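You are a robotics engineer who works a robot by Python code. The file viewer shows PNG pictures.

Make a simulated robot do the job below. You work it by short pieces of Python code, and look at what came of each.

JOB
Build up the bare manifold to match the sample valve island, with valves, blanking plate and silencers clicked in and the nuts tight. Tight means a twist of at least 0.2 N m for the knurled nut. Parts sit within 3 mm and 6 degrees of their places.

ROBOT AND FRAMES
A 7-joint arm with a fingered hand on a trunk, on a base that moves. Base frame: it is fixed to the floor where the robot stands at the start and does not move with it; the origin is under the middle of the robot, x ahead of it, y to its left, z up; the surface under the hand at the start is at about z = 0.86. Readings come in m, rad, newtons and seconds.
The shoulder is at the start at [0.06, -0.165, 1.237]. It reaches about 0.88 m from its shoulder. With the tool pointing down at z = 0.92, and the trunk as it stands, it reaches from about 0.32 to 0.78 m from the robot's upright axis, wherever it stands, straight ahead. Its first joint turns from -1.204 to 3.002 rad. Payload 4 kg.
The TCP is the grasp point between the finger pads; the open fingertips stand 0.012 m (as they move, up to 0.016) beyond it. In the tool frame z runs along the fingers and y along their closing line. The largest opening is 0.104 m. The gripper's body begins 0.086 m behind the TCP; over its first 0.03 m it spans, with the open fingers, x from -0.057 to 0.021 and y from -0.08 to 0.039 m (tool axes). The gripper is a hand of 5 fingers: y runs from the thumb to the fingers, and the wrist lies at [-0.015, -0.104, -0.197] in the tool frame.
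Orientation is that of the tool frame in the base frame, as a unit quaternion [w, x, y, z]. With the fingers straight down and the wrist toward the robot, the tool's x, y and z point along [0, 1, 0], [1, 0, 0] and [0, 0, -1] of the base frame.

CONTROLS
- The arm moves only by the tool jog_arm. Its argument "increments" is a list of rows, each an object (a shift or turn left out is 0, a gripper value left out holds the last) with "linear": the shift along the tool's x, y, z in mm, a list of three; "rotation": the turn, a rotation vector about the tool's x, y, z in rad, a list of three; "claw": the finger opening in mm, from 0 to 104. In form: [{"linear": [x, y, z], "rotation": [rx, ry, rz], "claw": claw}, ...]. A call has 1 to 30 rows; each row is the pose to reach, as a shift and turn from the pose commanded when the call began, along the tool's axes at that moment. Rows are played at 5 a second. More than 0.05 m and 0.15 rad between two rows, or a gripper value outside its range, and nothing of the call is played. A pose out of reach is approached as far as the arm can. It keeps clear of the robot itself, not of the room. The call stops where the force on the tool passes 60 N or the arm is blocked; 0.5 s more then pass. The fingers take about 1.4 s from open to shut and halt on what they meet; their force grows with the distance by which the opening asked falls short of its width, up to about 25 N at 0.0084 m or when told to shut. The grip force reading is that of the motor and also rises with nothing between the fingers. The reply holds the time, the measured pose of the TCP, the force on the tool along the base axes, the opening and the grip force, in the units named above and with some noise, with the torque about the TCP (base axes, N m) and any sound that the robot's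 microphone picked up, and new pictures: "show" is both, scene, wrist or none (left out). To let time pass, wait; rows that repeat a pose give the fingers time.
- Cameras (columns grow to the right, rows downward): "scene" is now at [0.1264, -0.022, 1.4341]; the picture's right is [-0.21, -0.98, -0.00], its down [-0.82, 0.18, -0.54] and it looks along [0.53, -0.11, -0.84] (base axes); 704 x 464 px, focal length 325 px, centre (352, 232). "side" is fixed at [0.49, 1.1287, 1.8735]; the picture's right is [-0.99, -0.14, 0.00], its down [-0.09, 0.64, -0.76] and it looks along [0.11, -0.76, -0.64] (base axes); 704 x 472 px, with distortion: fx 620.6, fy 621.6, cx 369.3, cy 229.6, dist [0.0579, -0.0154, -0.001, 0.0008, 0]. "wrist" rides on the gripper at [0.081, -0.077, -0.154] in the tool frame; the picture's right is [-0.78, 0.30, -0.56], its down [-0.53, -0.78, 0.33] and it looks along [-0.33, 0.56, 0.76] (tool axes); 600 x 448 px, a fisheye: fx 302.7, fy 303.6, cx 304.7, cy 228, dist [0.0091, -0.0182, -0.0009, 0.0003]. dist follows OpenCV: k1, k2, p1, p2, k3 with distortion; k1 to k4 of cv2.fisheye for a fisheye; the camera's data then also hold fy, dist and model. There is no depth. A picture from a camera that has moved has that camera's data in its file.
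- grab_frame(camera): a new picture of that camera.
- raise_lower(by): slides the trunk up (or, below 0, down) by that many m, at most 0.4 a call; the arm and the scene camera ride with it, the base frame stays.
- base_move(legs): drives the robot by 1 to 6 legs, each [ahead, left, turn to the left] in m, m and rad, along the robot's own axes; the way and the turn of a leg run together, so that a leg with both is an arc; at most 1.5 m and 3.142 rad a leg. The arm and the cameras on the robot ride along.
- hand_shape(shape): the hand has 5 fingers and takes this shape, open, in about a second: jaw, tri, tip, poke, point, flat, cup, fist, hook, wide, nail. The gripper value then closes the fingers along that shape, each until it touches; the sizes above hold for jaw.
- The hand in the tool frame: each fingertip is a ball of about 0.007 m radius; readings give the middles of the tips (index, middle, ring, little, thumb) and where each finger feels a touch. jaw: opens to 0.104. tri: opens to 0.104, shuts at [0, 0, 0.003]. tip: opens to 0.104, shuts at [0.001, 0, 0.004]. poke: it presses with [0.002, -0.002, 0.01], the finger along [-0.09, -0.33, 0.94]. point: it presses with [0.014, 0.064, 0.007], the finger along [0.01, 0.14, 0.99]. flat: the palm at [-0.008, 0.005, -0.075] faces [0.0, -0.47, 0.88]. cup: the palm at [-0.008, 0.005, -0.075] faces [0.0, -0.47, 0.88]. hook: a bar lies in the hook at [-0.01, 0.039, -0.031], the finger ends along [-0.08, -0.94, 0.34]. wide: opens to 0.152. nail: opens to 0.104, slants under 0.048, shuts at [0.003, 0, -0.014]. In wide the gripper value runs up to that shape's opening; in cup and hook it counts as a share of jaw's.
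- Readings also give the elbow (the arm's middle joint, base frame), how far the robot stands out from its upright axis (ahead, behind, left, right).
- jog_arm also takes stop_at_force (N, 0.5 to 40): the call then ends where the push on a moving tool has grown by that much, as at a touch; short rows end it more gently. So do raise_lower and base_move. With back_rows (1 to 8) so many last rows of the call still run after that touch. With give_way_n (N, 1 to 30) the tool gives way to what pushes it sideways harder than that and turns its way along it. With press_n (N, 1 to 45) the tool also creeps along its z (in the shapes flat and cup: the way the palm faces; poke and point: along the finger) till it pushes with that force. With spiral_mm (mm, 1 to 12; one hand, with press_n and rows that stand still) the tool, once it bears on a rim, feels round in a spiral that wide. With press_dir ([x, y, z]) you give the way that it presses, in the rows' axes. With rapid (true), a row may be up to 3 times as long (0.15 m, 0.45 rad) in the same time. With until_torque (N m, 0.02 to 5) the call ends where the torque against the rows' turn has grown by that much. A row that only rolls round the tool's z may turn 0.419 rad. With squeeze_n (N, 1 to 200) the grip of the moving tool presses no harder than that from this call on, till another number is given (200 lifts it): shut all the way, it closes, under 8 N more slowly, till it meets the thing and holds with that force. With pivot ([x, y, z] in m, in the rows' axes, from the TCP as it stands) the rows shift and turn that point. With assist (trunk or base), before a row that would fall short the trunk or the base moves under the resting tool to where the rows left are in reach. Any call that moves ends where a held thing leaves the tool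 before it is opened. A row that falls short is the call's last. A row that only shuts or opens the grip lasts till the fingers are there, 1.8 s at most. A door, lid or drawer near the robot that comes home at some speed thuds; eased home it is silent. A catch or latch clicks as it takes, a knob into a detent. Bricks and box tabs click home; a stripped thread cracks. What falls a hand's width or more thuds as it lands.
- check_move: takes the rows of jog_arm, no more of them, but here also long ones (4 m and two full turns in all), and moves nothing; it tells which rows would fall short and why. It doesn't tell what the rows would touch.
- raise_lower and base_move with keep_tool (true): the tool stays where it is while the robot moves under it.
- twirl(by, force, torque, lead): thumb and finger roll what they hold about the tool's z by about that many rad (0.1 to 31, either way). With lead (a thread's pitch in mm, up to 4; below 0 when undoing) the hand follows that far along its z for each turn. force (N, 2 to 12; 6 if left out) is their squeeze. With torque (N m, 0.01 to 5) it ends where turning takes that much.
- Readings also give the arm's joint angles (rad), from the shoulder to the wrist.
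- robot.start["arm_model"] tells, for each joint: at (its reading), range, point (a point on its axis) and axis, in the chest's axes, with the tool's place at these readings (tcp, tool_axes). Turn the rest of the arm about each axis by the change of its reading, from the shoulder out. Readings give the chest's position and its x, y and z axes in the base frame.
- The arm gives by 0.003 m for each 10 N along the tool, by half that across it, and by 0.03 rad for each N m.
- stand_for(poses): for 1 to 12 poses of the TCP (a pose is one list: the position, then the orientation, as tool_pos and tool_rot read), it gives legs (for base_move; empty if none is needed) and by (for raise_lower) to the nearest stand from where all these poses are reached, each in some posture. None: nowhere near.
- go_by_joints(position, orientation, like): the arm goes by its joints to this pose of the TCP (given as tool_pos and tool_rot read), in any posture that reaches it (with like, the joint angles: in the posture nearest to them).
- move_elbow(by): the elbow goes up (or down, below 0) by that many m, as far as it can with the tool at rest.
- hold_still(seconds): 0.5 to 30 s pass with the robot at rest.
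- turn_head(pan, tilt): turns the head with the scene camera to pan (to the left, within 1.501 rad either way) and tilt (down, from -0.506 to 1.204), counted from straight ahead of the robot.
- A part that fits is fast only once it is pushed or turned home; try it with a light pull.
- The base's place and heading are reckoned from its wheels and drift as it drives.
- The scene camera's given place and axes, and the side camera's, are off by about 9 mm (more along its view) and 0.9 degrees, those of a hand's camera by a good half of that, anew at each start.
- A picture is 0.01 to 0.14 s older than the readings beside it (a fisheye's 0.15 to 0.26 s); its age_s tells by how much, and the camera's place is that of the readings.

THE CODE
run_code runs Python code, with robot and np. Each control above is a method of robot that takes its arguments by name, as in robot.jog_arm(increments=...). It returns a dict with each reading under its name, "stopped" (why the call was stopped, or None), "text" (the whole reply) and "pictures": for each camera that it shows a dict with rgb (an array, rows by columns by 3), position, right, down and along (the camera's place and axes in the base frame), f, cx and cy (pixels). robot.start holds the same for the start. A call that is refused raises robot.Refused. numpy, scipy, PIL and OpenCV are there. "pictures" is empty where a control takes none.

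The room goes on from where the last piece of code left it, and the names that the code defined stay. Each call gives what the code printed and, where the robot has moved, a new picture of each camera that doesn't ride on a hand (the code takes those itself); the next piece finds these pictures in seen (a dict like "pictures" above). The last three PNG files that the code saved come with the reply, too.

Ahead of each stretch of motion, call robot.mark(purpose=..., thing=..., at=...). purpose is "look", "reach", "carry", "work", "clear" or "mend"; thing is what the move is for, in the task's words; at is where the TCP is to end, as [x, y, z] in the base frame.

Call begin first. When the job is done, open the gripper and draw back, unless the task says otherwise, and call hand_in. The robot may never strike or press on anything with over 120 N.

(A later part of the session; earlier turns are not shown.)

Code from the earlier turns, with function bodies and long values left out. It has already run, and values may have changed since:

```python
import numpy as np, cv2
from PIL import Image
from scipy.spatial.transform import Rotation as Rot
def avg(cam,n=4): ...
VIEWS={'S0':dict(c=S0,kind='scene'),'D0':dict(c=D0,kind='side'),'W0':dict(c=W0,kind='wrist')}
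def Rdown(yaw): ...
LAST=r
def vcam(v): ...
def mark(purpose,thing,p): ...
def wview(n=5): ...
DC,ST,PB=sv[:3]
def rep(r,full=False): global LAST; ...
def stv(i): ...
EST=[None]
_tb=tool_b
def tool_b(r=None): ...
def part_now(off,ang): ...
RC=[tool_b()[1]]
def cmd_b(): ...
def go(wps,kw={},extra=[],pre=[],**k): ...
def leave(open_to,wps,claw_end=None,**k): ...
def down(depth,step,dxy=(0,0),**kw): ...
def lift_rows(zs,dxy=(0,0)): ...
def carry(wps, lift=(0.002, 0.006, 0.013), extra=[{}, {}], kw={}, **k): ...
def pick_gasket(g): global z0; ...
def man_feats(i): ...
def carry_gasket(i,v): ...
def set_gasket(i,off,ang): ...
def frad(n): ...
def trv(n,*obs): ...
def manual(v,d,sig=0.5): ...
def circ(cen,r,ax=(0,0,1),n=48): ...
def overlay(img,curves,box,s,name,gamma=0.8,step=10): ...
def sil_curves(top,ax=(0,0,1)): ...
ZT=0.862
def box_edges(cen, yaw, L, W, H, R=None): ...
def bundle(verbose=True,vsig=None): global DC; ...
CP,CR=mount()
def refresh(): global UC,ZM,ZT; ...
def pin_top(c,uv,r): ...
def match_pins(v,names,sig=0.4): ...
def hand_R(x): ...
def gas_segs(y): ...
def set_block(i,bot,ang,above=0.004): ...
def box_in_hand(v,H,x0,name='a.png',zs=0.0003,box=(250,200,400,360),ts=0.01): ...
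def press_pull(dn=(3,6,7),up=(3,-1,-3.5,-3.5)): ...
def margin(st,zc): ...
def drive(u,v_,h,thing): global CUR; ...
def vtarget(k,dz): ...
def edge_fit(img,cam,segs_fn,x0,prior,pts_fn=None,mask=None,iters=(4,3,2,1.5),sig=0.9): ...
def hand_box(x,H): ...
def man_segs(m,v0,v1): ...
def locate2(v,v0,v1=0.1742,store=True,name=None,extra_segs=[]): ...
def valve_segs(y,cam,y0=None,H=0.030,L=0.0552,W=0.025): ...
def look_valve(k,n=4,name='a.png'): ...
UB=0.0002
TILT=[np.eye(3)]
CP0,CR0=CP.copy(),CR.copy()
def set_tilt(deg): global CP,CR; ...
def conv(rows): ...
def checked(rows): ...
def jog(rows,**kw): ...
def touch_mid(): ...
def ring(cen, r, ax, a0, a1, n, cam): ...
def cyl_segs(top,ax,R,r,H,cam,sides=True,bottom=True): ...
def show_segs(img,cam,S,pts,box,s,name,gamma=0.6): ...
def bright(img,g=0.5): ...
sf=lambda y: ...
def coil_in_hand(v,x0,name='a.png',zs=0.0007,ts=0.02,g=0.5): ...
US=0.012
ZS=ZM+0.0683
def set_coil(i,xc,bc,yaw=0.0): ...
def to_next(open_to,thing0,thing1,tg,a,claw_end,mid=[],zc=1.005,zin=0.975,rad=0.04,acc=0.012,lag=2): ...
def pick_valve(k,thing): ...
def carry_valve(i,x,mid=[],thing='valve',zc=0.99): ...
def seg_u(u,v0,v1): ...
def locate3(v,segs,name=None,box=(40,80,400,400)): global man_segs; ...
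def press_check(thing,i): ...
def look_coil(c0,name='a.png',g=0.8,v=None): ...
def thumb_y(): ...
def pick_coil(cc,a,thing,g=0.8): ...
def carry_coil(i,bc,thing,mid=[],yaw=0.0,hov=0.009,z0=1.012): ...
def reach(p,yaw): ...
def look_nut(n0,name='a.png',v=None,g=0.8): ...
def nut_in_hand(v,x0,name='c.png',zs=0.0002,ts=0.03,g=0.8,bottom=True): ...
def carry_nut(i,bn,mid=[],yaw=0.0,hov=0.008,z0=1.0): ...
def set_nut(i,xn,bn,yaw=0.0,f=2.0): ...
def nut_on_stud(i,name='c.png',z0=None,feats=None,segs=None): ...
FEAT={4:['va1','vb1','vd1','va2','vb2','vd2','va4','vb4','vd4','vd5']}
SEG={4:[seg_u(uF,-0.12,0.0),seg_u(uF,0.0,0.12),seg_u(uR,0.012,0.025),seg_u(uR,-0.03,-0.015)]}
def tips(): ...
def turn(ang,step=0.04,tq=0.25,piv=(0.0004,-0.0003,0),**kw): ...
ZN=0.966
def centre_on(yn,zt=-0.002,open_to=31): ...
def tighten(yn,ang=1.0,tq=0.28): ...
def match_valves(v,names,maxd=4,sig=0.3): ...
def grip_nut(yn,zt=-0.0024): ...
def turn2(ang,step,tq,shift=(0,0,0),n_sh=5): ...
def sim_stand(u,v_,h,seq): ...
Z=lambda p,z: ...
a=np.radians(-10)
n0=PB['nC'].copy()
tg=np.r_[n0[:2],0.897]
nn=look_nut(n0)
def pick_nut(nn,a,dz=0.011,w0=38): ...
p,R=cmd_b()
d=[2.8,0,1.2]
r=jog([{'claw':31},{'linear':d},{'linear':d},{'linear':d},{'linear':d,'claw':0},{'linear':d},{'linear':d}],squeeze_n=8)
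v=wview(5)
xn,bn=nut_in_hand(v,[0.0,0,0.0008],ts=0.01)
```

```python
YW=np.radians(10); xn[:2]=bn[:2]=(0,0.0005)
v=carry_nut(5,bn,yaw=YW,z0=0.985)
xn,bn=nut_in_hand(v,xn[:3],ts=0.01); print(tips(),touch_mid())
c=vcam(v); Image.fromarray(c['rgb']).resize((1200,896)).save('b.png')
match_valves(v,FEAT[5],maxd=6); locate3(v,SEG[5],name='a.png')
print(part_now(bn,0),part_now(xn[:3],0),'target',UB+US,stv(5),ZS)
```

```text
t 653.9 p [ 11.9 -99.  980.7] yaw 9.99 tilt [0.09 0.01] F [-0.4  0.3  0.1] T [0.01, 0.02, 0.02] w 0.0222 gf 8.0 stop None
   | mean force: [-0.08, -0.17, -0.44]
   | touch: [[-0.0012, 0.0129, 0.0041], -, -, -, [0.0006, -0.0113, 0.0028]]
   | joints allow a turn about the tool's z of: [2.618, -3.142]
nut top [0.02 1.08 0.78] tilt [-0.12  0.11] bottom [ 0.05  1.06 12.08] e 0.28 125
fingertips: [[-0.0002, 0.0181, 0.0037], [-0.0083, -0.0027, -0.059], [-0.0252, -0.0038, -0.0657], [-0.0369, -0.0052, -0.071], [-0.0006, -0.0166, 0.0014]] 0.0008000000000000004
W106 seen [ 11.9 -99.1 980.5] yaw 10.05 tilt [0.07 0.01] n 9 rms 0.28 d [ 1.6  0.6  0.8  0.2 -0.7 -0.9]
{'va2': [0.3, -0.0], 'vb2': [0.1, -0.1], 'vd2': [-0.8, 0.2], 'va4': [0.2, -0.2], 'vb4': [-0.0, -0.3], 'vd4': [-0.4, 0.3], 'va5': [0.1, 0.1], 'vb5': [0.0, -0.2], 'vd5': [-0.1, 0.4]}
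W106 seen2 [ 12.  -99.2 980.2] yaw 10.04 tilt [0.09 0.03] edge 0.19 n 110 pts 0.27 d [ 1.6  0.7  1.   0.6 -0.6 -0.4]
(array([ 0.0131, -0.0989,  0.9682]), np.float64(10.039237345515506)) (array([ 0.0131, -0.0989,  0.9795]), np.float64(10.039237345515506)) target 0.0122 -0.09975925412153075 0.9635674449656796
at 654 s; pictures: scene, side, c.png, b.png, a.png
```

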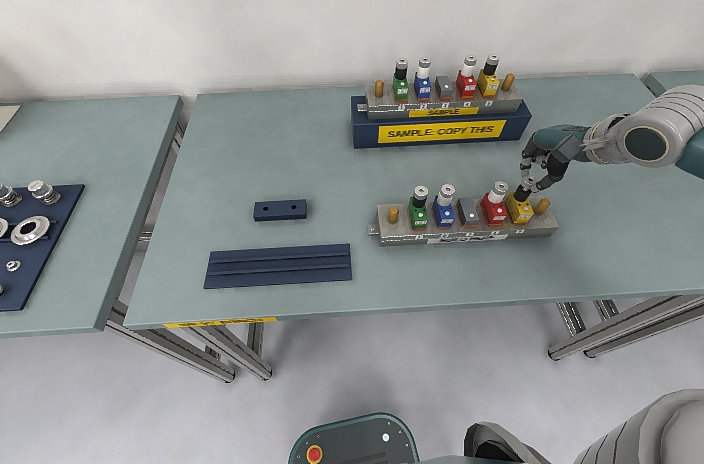

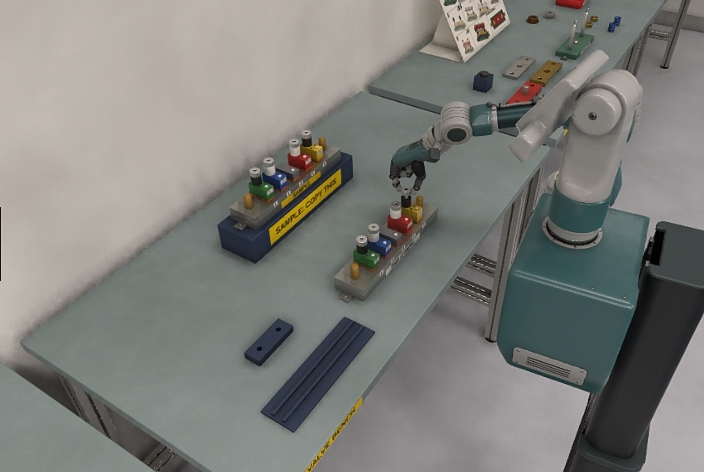

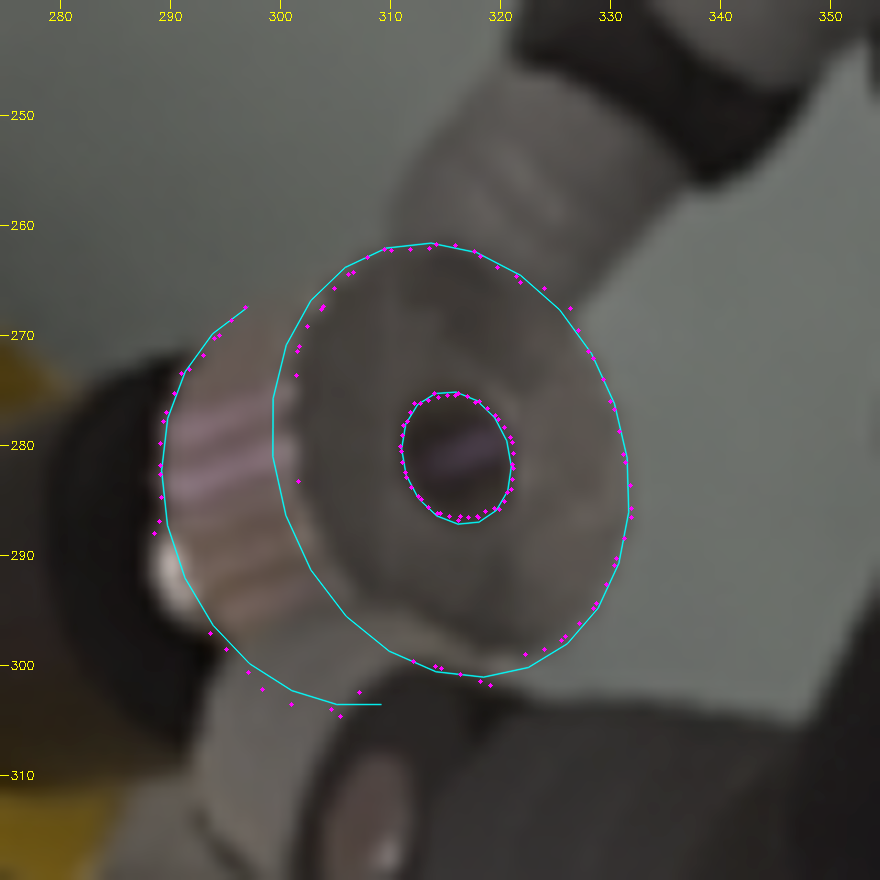

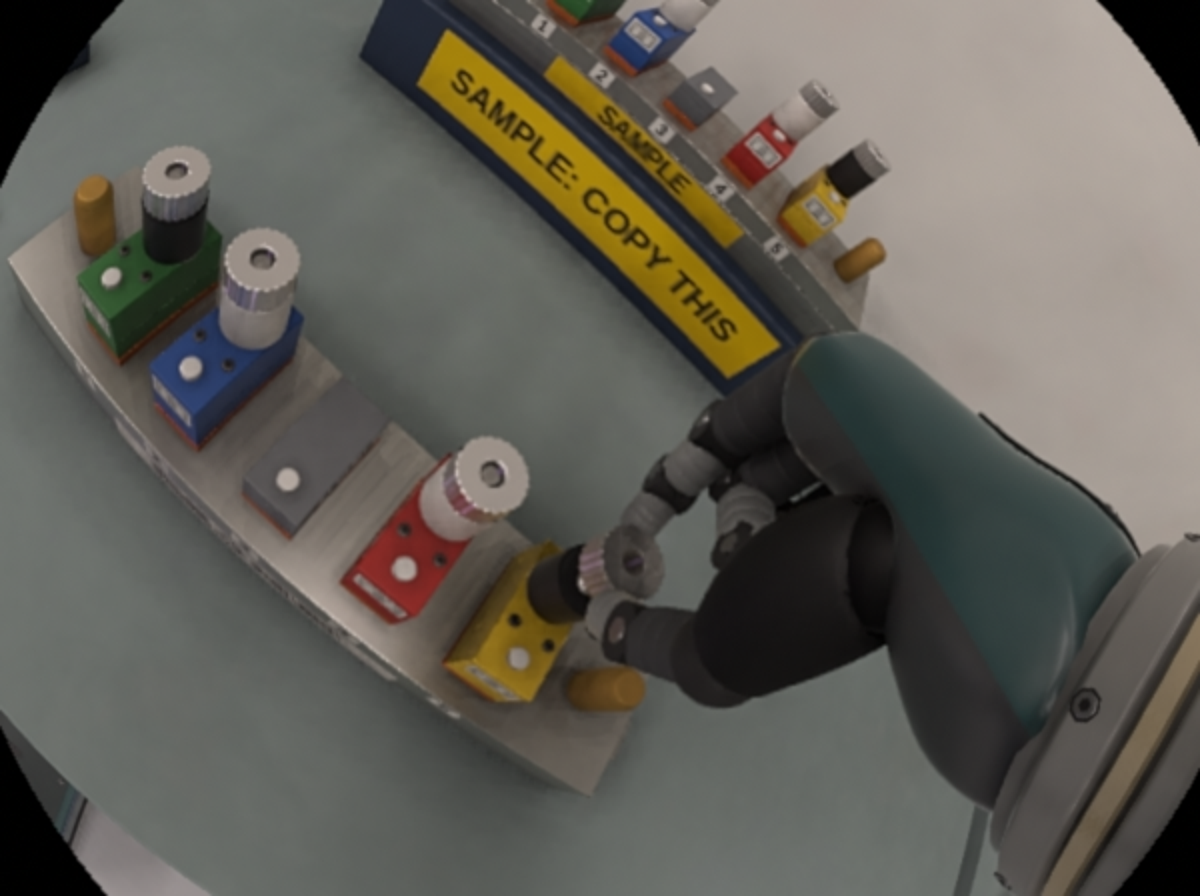

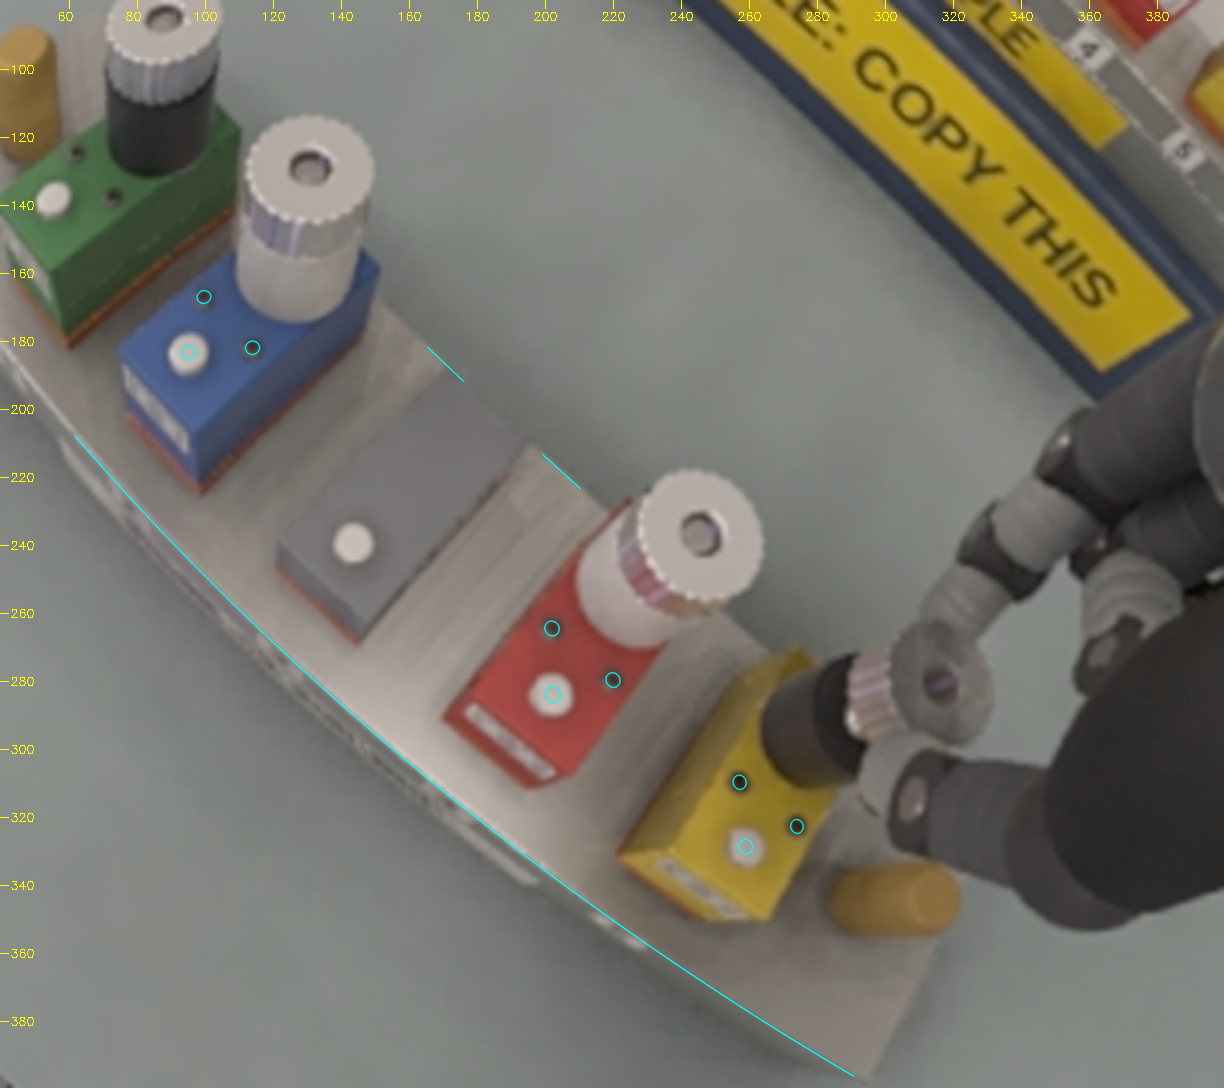

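```python
h=set_nut(5,xn,bn,yaw=YW); print(tips())
yn=nut_on_stud(5,z0=0.9713)
v=list(VIEWS)[-1]; xn2,bn2=nut_in_hand(v,xn[:3],ts=0.01,name='a.png'); print(part_now(bn2,0),touch_mid())
```

```text
t 656.0 p [  9.6 -99.9 971.4] yaw 10.04 tilt [ 0.12 -0.05] F [ 2.4  0.  -0.1] T [-0.04, -0.04, 0.0] w 0.0223 gf 8.0 stop stopped in row 8: the force on the tool changed by as much as was asked; the commanded pose now lies on the row's line, as far along as the tool got
   | touch: [[-0.0013, 0.0129, 0.0032], -, -, -, [0.0013, -0.0113, 0.0022]]
   | joints allow a turn about the tool's z of: [2.618, -3.142]
   | stopped in row 8: the force on the tool changed by as much as was asked; the commanded pose now lies on the row's line, as far along as the tool got
nut bottom over stud tip -4.250427518394662
fingertips: [[-0.0002, 0.0181, 0.0037], [-0.0083, -0.0027, -0.059], [-0.0252, -0.0038, -0.0657], [-0.0369, -0.0052, -0.071], [-0.0006, -0.0166, 0.0014]]
W107 seen [ 10.8 -99.8 971.9] yaw 10.10 tilt [ 0.08 -0.02] n 9 rms 0.32 d [ 0.4  1.1 -0.3  0.3 -1.2 -0.7]
{'va2': [0.2, 0.0], 'vb2': [0.1, -0.1], 'vd2': [-0.7, 0.2], 'va4': [0.1, -0.3], 'vb4': [0.1, -0.3], 'vd4': [-0.6, 0.2], 'va5': [0.1, 0.0], 'vb5': [0.0, -0.1], 'vd5': [-0.2, 0.7]}
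W107 seen2 [ 10.9 -99.8 971.6] yaw 10.10 tilt [0.09 0.  ] edge 0.19 n 112 pts 0.30 d [ 0.4  1.2 -0.   0.6 -1.3 -0.3]
nut top [ 12.2 -99.8 970.9] gap to coil 5.6 tilt [ 0.2 -0.7] e 0.24
nut top in hand [-0.2  1.3  0.7]
nut top [-0.16  1.24  0.78] tilt [-0.09  0.03] bottom [-0.15  1.23 12.08] e 0.23 131
(array([ 0.0122, -0.0998,  0.9596]), np.float64(10.096602189032064)) 0.0008000000000000004
at 656 s; pictures: scene, side, c.png, a.png
```

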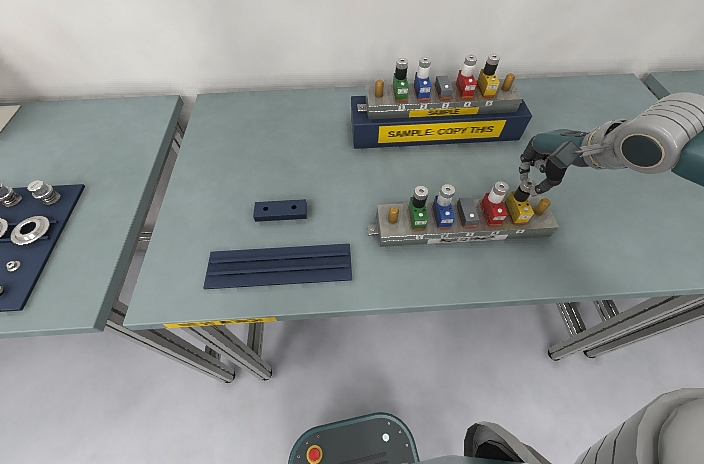

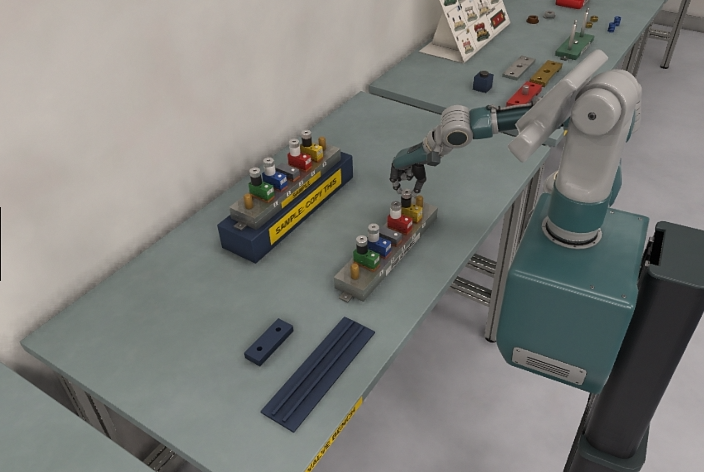

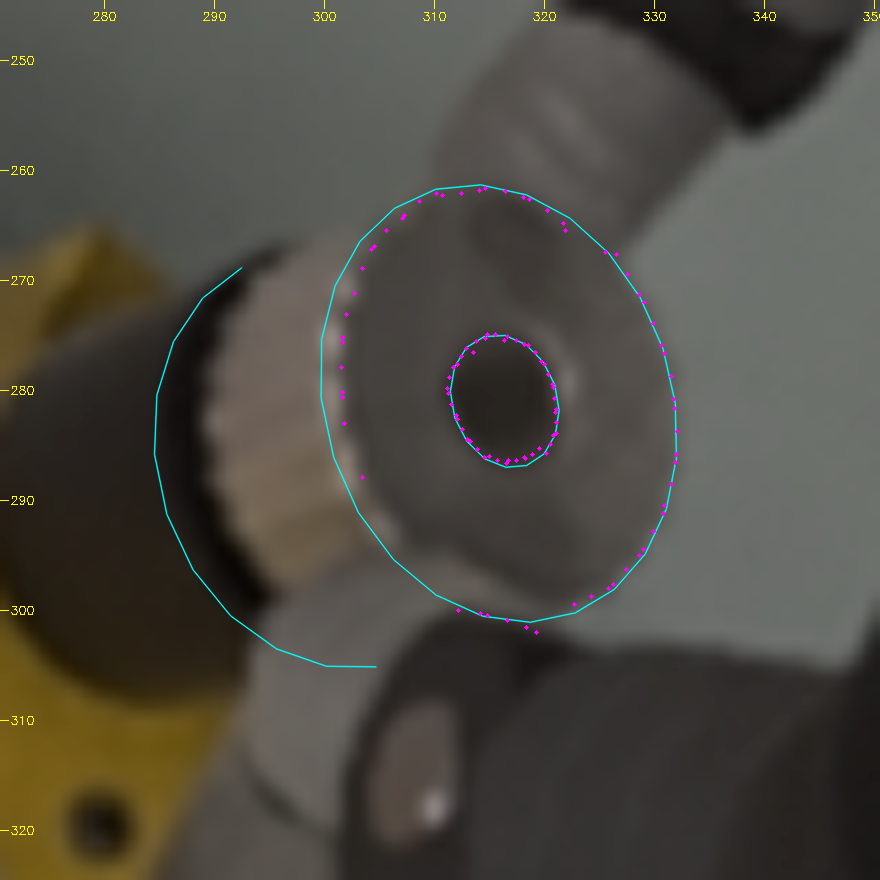

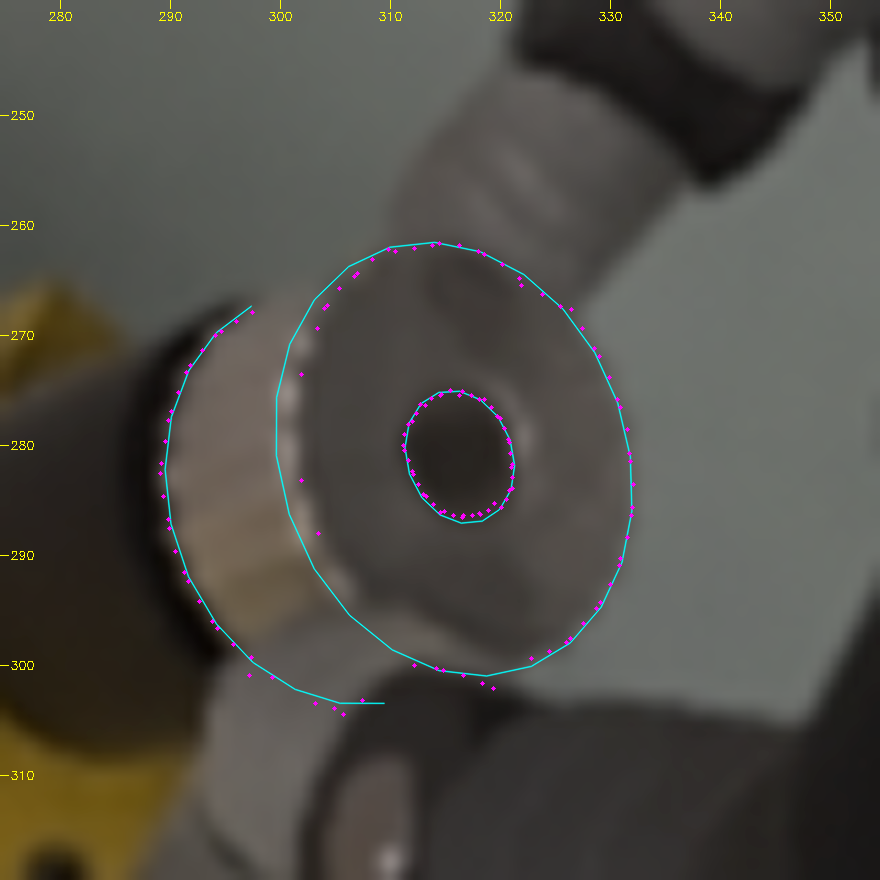

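```python
mark('work','knurled nut',(UB+US,stv(5),ZN-0.002))
d=centre_on(yn)
r=jog([{'claw':31},{'linear':[t*0.6 for t in d]},{'linear':d}])
r=robot.twirl(by=20.0,force=7,lead=1.5,torque=0.06); rep(r); RC[0]=_tb()[1]; print(r['text'][-160:]); print(tips())
yn=nut_on_stud(5,z0=0.9665)
```

```text
shift [-0.6  1.5  2.7]
t 657.9 p [ 11.9 -99.8 969.6] yaw 9.98 tilt [-0.03 -0.05] F [-0.2  0.7 -0.2] T [-0.03, 0.03, -0.01] w 0.0288 gf 0.1 stop None
   | joints allow a turn about the tool's z of: [2.618, -3.142]
t 709.8 p [ 12.7 -99.5 964.7] yaw 9.98 tilt [ 0.06 -0.14] F [ 1.1 -0.3  0.3] T [0.01, 0.01, -0.01] w 0.0294 gf 0.1 stop the twist at the wrist rose to the torque asked for
   | mean force: [-0.29, -0.29, 0.09]
   | fingers rolled: 19.583
   | strokes: 25
   | stopped: the twist at the wrist rose to the torque asked for
.0041], [-0.0001, -0.0043, 1.0]]
head pan, tilt: [-0.208, 0.998]
fingers rolled: 19.583
strokes: 25
stopped: the twist at the wrist rose to the torque asked for
fingertips: [[-0.0002, 0.0221, 0.004], [-0.0075, -0.0033, -0.0521], [-0.0247, -0.0053, -0.057], [-0.036, -0.0072, -0.0651], [0.0009, -0.0218, 0.0035]]
W108 seen [ 11.5 -99.2 965.4] yaw 10.08 tilt [ 0.03 -0.1 ] n 9 rms 0.34 d [-1.2 -0.5 -0.6  1.  -1.5 -1. ]
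{'va2': [0.2, 0.1], 'vb2': [0.1, 0.0], 'vd2': [-0.9, -0.0], 'va4': [0.1, -0.5], 'vb4': [0.1, -0.4], 'vd4': [-0.6, 0.1], 'va5': [0.0, 0.1], 'vb5': [0.1, -0.1], 'vd5': [-0.2, 0.7]}
W108 seen2 [ 11.6 -99.3 965.1] yaw 10.07 tilt [ 0.06 -0.07] edge 0.22 n 114 pts 0.32 d [-1.2 -0.3 -0.4  1.4 -1.3 -0.3]
nut top [ 12.3 -99.7 966. ] gap to coil 0.7 tilt [ 0.6 -1. ] e 0.30
nut top in hand [-0.5  0.5 -0.9]
at 710 s; pictures: scene, side, c.png
```

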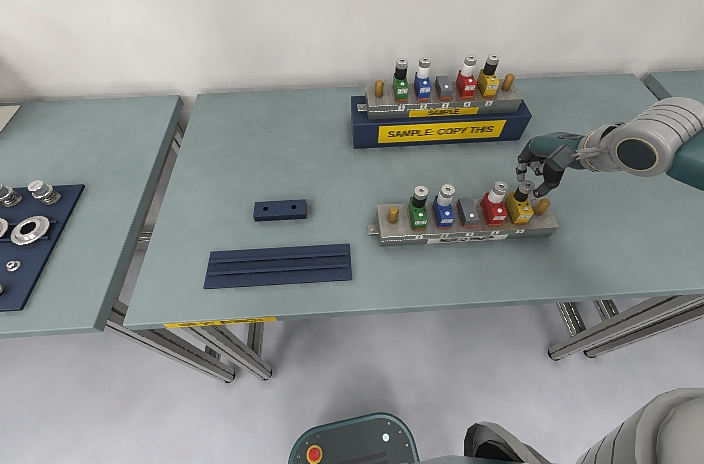

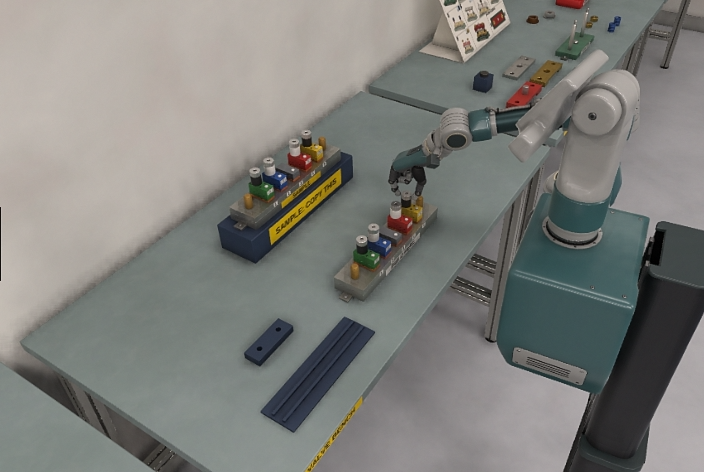

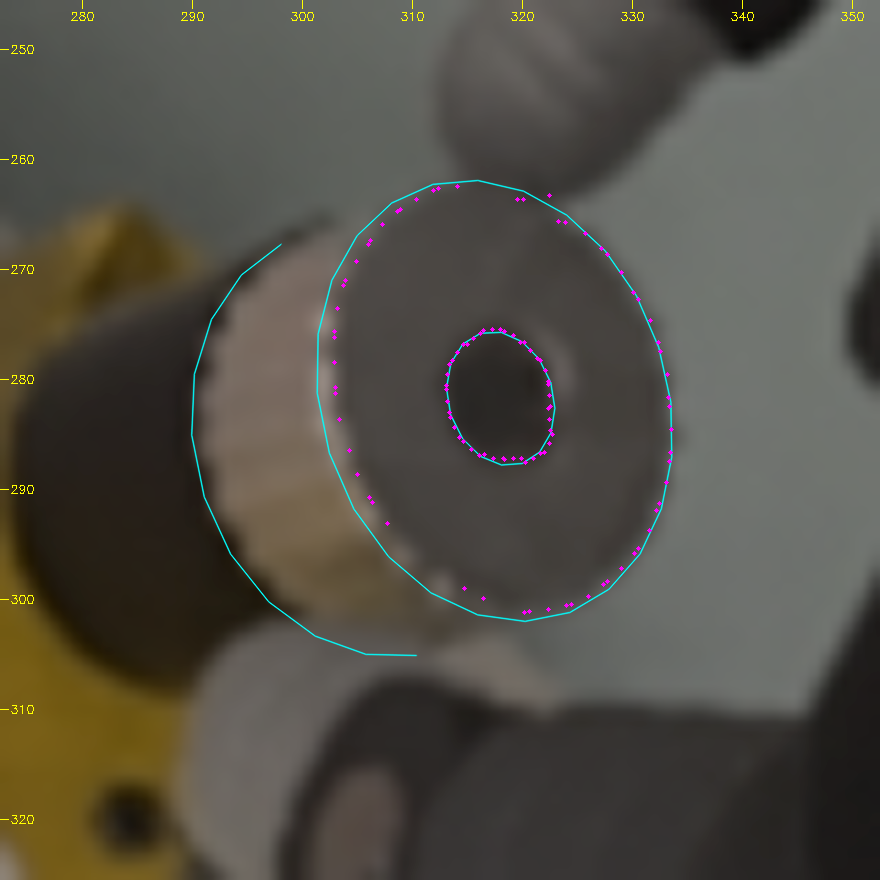

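```python
p,R=tool_b(); d=[float(t) for t in (R.T@(yn[:3]-p)-[0.0,0.0,-0.003])*1000]; print(d)
r=robot.hand_shape(shape='tri'); rep(r); print(r['force'])
r=jog([{'linear':[t*0.5 for t in d],'claw':60},{'linear':d,'claw':40},{'linear':d,'claw':33},{'linear':d,'claw':0},{'linear':d},{'linear':d}],squeeze_n=200); print(tips(),r['ft_torque']); T0=r['ft_torque'][2]
assert r['grasp_force']>15 and r['width']>0.012
yn=nut_on_stud(5,z0=0.966)
```

```text
[-0.4939738220733277, 0.5423572622426426, 2.111808758244752]
t 710.7 p [ 12.8 -99.4 964.6] yaw 10.00 tilt [ 0.05 -0.14] F [-0.1 -0.  -0.8] T [-0.04, 0.0, 0.01] w 0.0937 gf 0.1 stop None
[-0.1, 0.0, -0.8]
t 714.0 p [  11.3 -100.2  963.2] yaw 10.03 tilt [-0.08 -0.  ] F [-3.9  0.1  0.9] T [-0.02, -0.06, -0.01] w 0.0217 gf 24.4 stop None
   | mean force: [-2.39, 1.33, 0.27]
   | touch: [[0.0054, 0.0117, 0.0033], [-0.0053, 0.0128, 0.0081], -, -, [0.0002, -0.0109, 0.0018]]
   | joints allow a turn about the tool's z of: [2.618, -3.142]
fingertips: [[0.0076, 0.0165, 0.0024], [-0.0088, 0.0156, 0.0018], [-0.025, -0.0058, -0.064], [-0.0367, -0.0063, -0.0692], [-0.0002, -0.0156, 0.002]] [-0.02, -0.06, -0.01]
W109 seen [  10.6 -100.2  962.9] yaw 10.09 tilt [-0.11  0.02] n 9 rms 0.33 d [ 0.8 -0.7 -1.6  0.3 -0.9 -0.6]
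{'va2': [0.3, 0.1], 'vb2': [0.0, -0.0], 'vd2': [-0.8, 0.0], 'va4': [0.1, -0.3], 'vb4': [0.1, -0.3], 'vd4': [-0.6, 0.1], 'va5': [0.2, 0.2], 'vb5': [-0.0, -0.2], 'vd5': [-0.2, 0.7]}
W109 seen2 [  10.8 -100.2  962.6] yaw 10.09 tilt [-0.06  0.05] edge 0.24 n 118 pts 0.32 d [ 0.7 -0.5 -1.3  1.2 -0.8 -0.1]
nut top [ 12.2 -99.8 966.1] gap to coil 0.8 tilt [-0.5 -0.2] e 0.39
nut top in hand [ 0.2  1.4 -3.5]
at 714 s; pictures: scene, side, c.png
```

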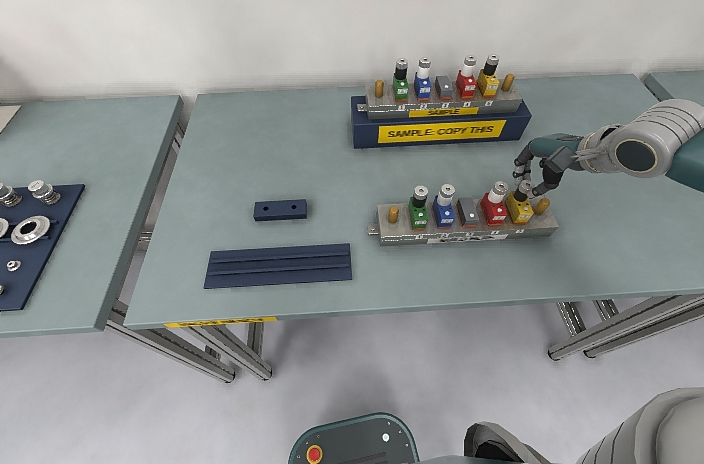

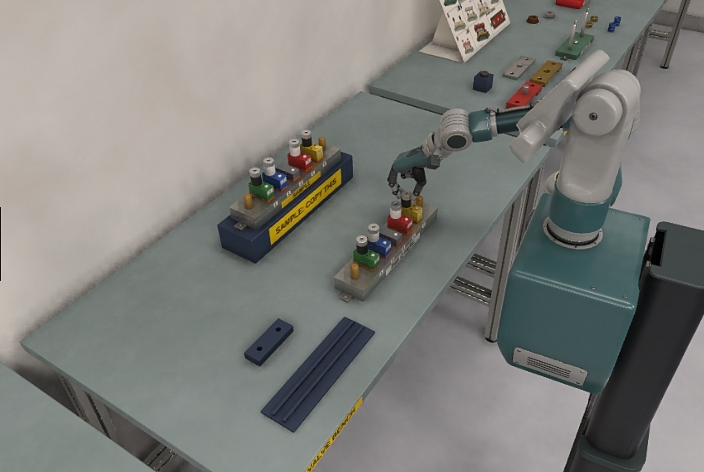

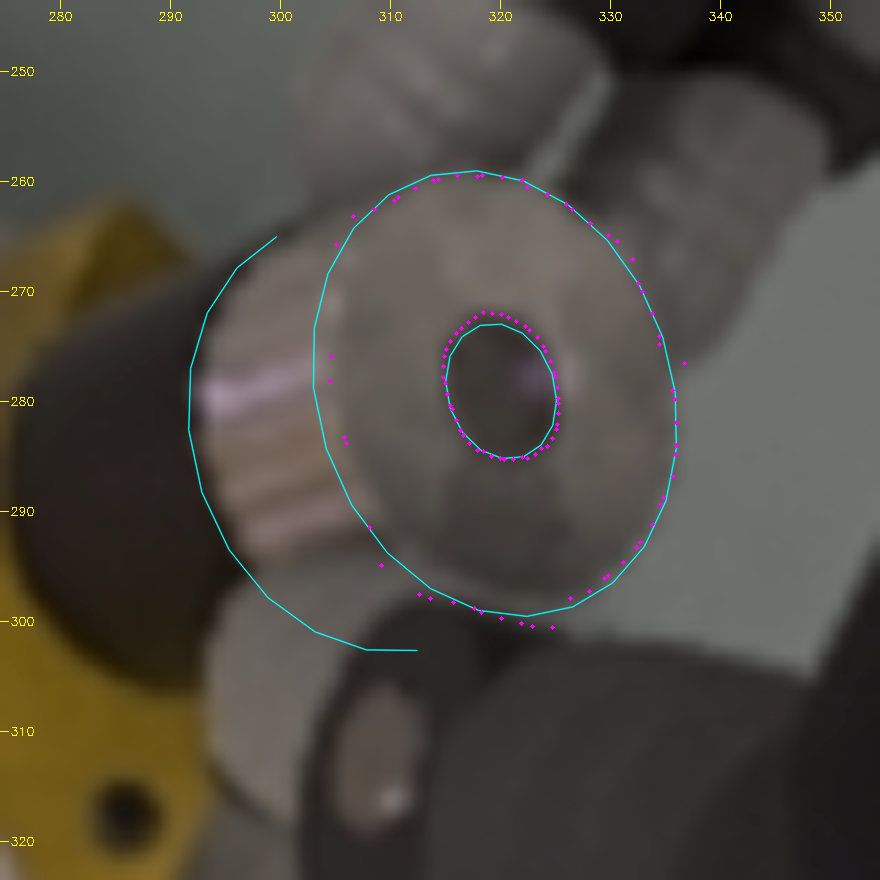

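```python
r=turn2(0.45,0.025,max(0.03,0.21-T0),shift=(-0.3,0.6,-1.0),n_sh=3)
Image.fromarray(avg('wrist',3)['rgb'][200:360,240:400]).resize((960,960),Image.BICUBIC).save('a.png')
```

```text
t 719.6 p [ 11.1 -99.9 963.5] yaw -12.39 tilt [-0.24 -0.04] F [-1.8  0.1  0.3] T [-0.03, -0.05, 0.19] w 0.0188 gf 24.9 stop stopped in row 18: the torque grew by the amount asked; the commanded pose is now the measured one
   | touch: [[0.0061, 0.0127, 0.0028], [-0.0053, 0.0113, 0.0059], -, -, [-0.0007, -0.0116, 0.0022]]
   | joints allow a turn about the tool's z of: [2.269, -3.491]
   | stopped in row 18: the torque grew by the amount asked; the commanded pose is now the measured one
fingertips: [[0.0074, 0.0152, 0.0034], [-0.0088, 0.0156, 0.0018], [-0.025, -0.0038, -0.0654], [-0.0367, -0.0049, -0.0703], [-0.0002, -0.0156, 0.002]] T [-0.03, -0.05, 0.19]
at 720 s; pictures: scene, side, a.png
```

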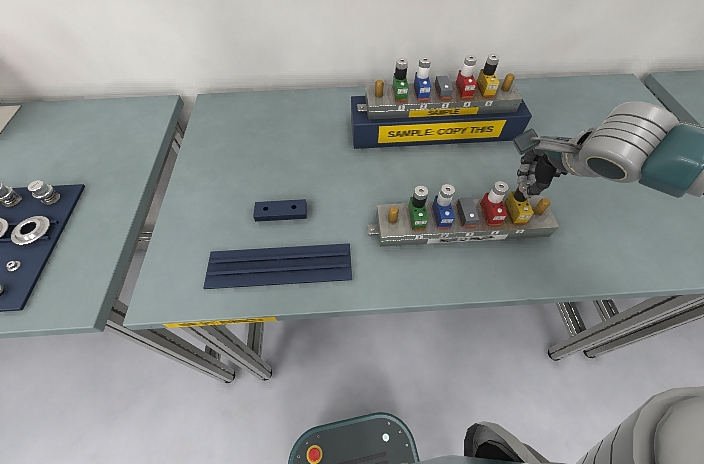

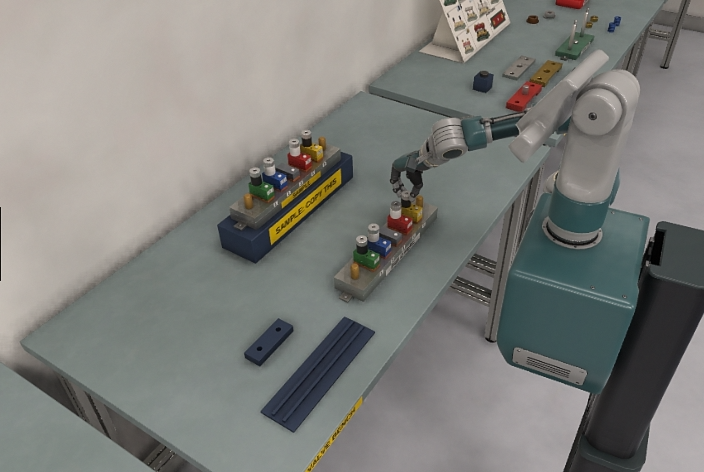

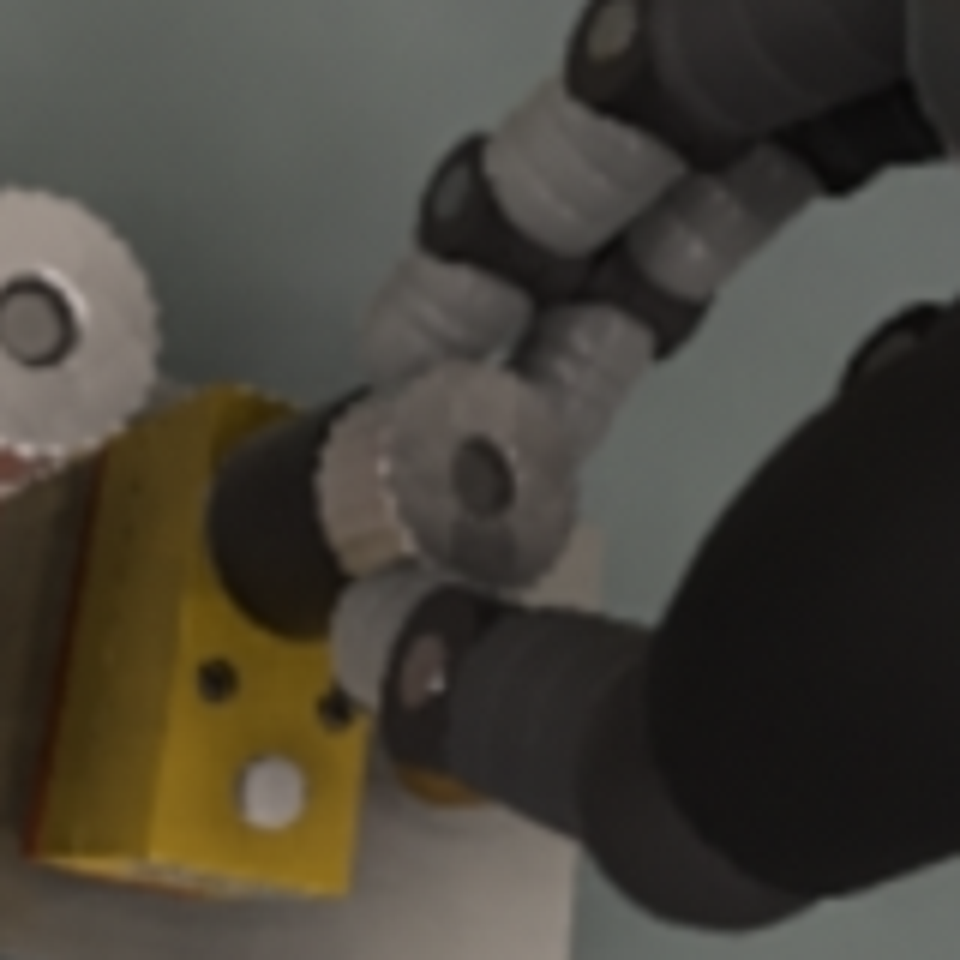

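```python
r=turn2(0.36,0.018,0.13,shift=(0,0,-0.9),n_sh=3)
Image.fromarray(avg('wrist',3)['rgb'][200:360,240:400]).resize((960,960),Image.BICUBIC).save('a.png')
```

```text
t 724.6 p [  16.9 -100.8  964.9] yaw -33.22 tilt [ 0.16 -0.17] F [14.1 -0.6 -0.5] T [-0.03, -0.04, 0.04] w 0.0036 gf 25.0 stop None
   | touch: [-, [-0.0044, 0.0078, 0.0049], -, -, -]
   | joints allow a turn about the tool's z of: [1.745, -3.84]
fingertips: [[0.008, 0.0091, 0.0042], [-0.0048, 0.0105, 0.0038], [-0.025, -0.0038, -0.0654], [-0.0367, -0.0049, -0.0703], [0.0146, 0.0061, -0.0034]] T [-0.03, -0.04, 0.04]
at 725 s; pictures: scene, side, a.png
```

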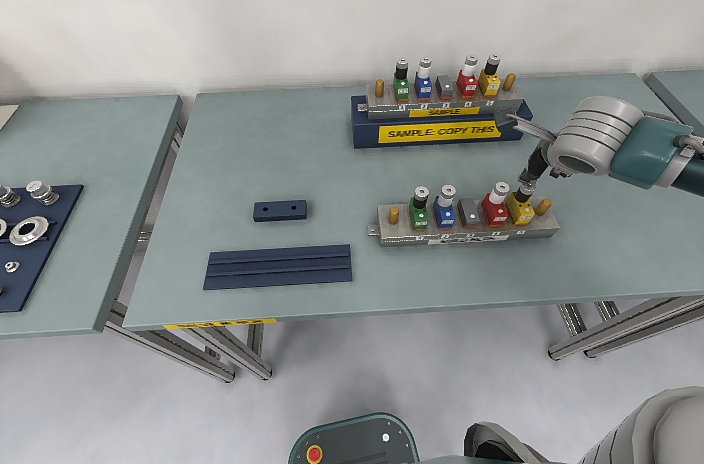

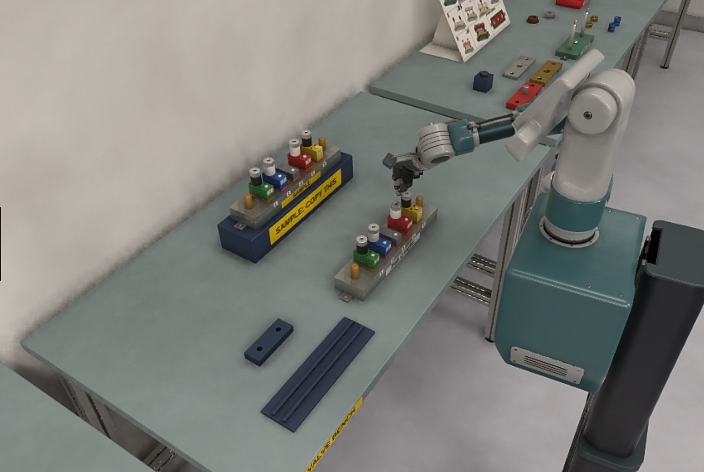

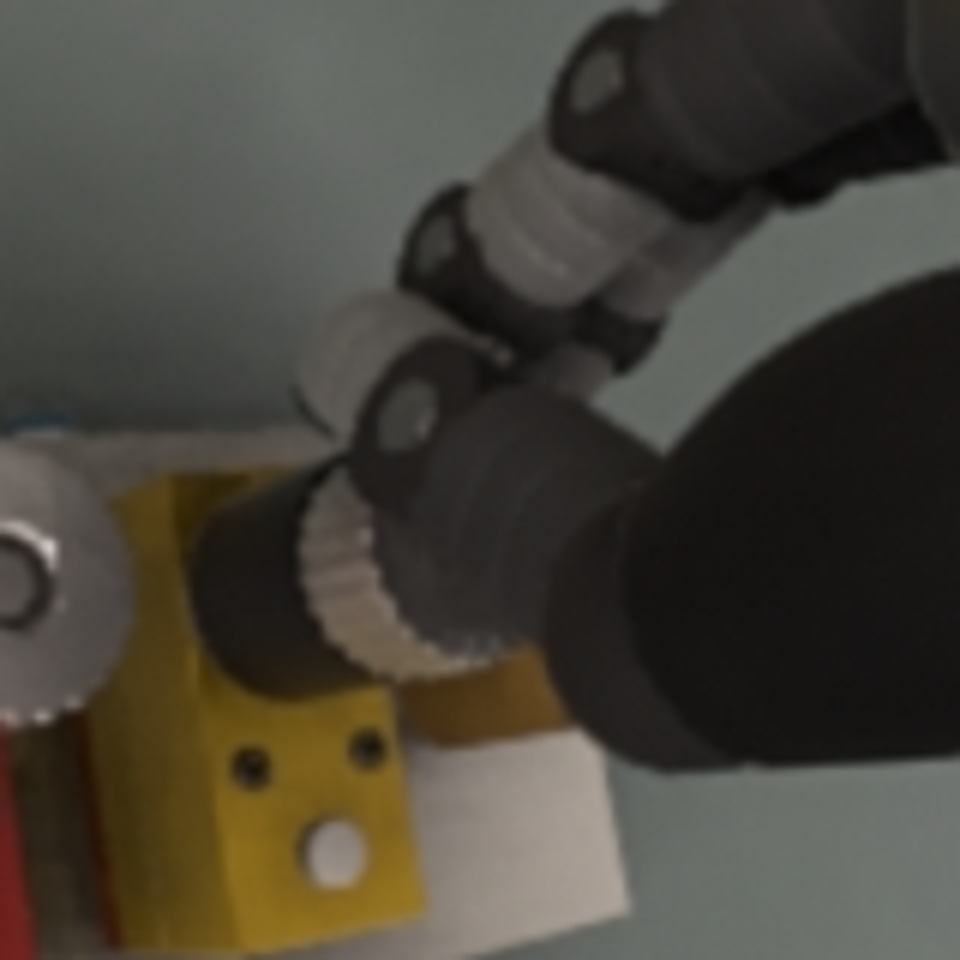

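```python
a=np.radians(5); tp=np.array([UB+US,stv(5),ZN-0.003]); mark('mend','knurled nut',tp)
r=jog([{'linear':[0,3,-4]},{'linear':[0,3,-12]},{'linear':[0,2,-17]},{'linear':[0,2,-17],'claw':38}]); print(tips())
def set_tilt_x(deg):
    global CP,CR
    Tn=Rot.from_rotvec([np.radians(deg),0,0]).as_matrix(); To=TILT[0]
    RC[0]=RC[0]@To@Tn.T
    if EST[0] is not None: EST[0]=(EST[0][0],EST[0][1],EST[0][2]@To@Tn.T)
    TILT[0]=Tn; CP,CR=Tn@CP0,Tn@CR0
set_tilt_x(-5)
r=go([(tp+[0,0,0.018],a,0.002),(tp,a)],vmax=0.012,wmax=0.13,acc=0.005,extra=[{},{}],claw=[(0,38),(0.8,38),(1,35)]); print(tips(),r['tool_rot'])
yn=nut_on_stud(5,z0=0.966)
Image.fromarray(vcam(list(VIEWS)[-1])['rgb']).resize((1200,896)).save('b.png')
```

```text
t 726.2 p [  12.8 -102.   979.3] yaw -33.29 tilt [-0.3  -0.14] F [-0.3 -0.3  0.2] T [0.02, 0.0, 0.0] w 0.0388 gf 0.0 stop None
   | joints allow a turn about the tool's z of: [1.92, -3.84]
fingertips: [[0.0091, 0.0267, 0.0034], [-0.0084, 0.0267, 0.0033], [-0.0252, -0.0069, -0.056], [-0.036, -0.0083, -0.0623], [0.0001, -0.0266, 0.0034]]
t 728.5 p [ 13.  -98.9 964.2] yaw 4.89 tilt [0.07 0.05] F [ 0.3 -0.1 -0.2] T [0.02, 0.01, -0.02] w 0.0362 gf 0.0 stop None
   | mean force: [-0.32, -0.12, 0.49]
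   | joints allow a turn about the tool's z of: [2.443, -0.175]
fingertips: [[0.0087, 0.0253, 0.004], [-0.0089, 0.0253, 0.004], [-0.0261, -0.0074, -0.0548], [-0.036, -0.0083, -0.0623], [0.0004, -0.0245, 0.0032]] [0.036, 0.819, 0.571, 0.025]
W110 seen [ 12.4 -98.2 964.8] yaw 4.94 tilt [0.04 0.05] n 9 rms 0.39 d [ 0.3  1.1 -0.5  0.2 -0.7 -0.7]
{'va2': [0.3, 0.1], 'vb2': [0.0, -0.1], 'vd2': [-0.9, 0.2], 'va4': [0.3, -0.5], 'vb4': [0.1, -0.4], 'vd4': [-0.4, 0.1], 'va5': [0.1, -0.0], 'vb5': [-0.9, 0.1], 'vd5': [0.0, 0.5]}
W110 seen2 [ 12.4 -98.3 964.8] yaw 4.91 tilt [0.07 0.01] edge 0.29 n 114 pts 0.38 d [ 0.2  1.1 -0.5  0.   0.2 -0.7]
nut top [ 12.2 -99.7 966.3] gap to coil 1.0 tilt [-0.3 -0.4] e 0.27
nut top in hand [-1.4 -0.3 -1.5]
at 729 s; pictures: scene, side, c.png, b.png
```

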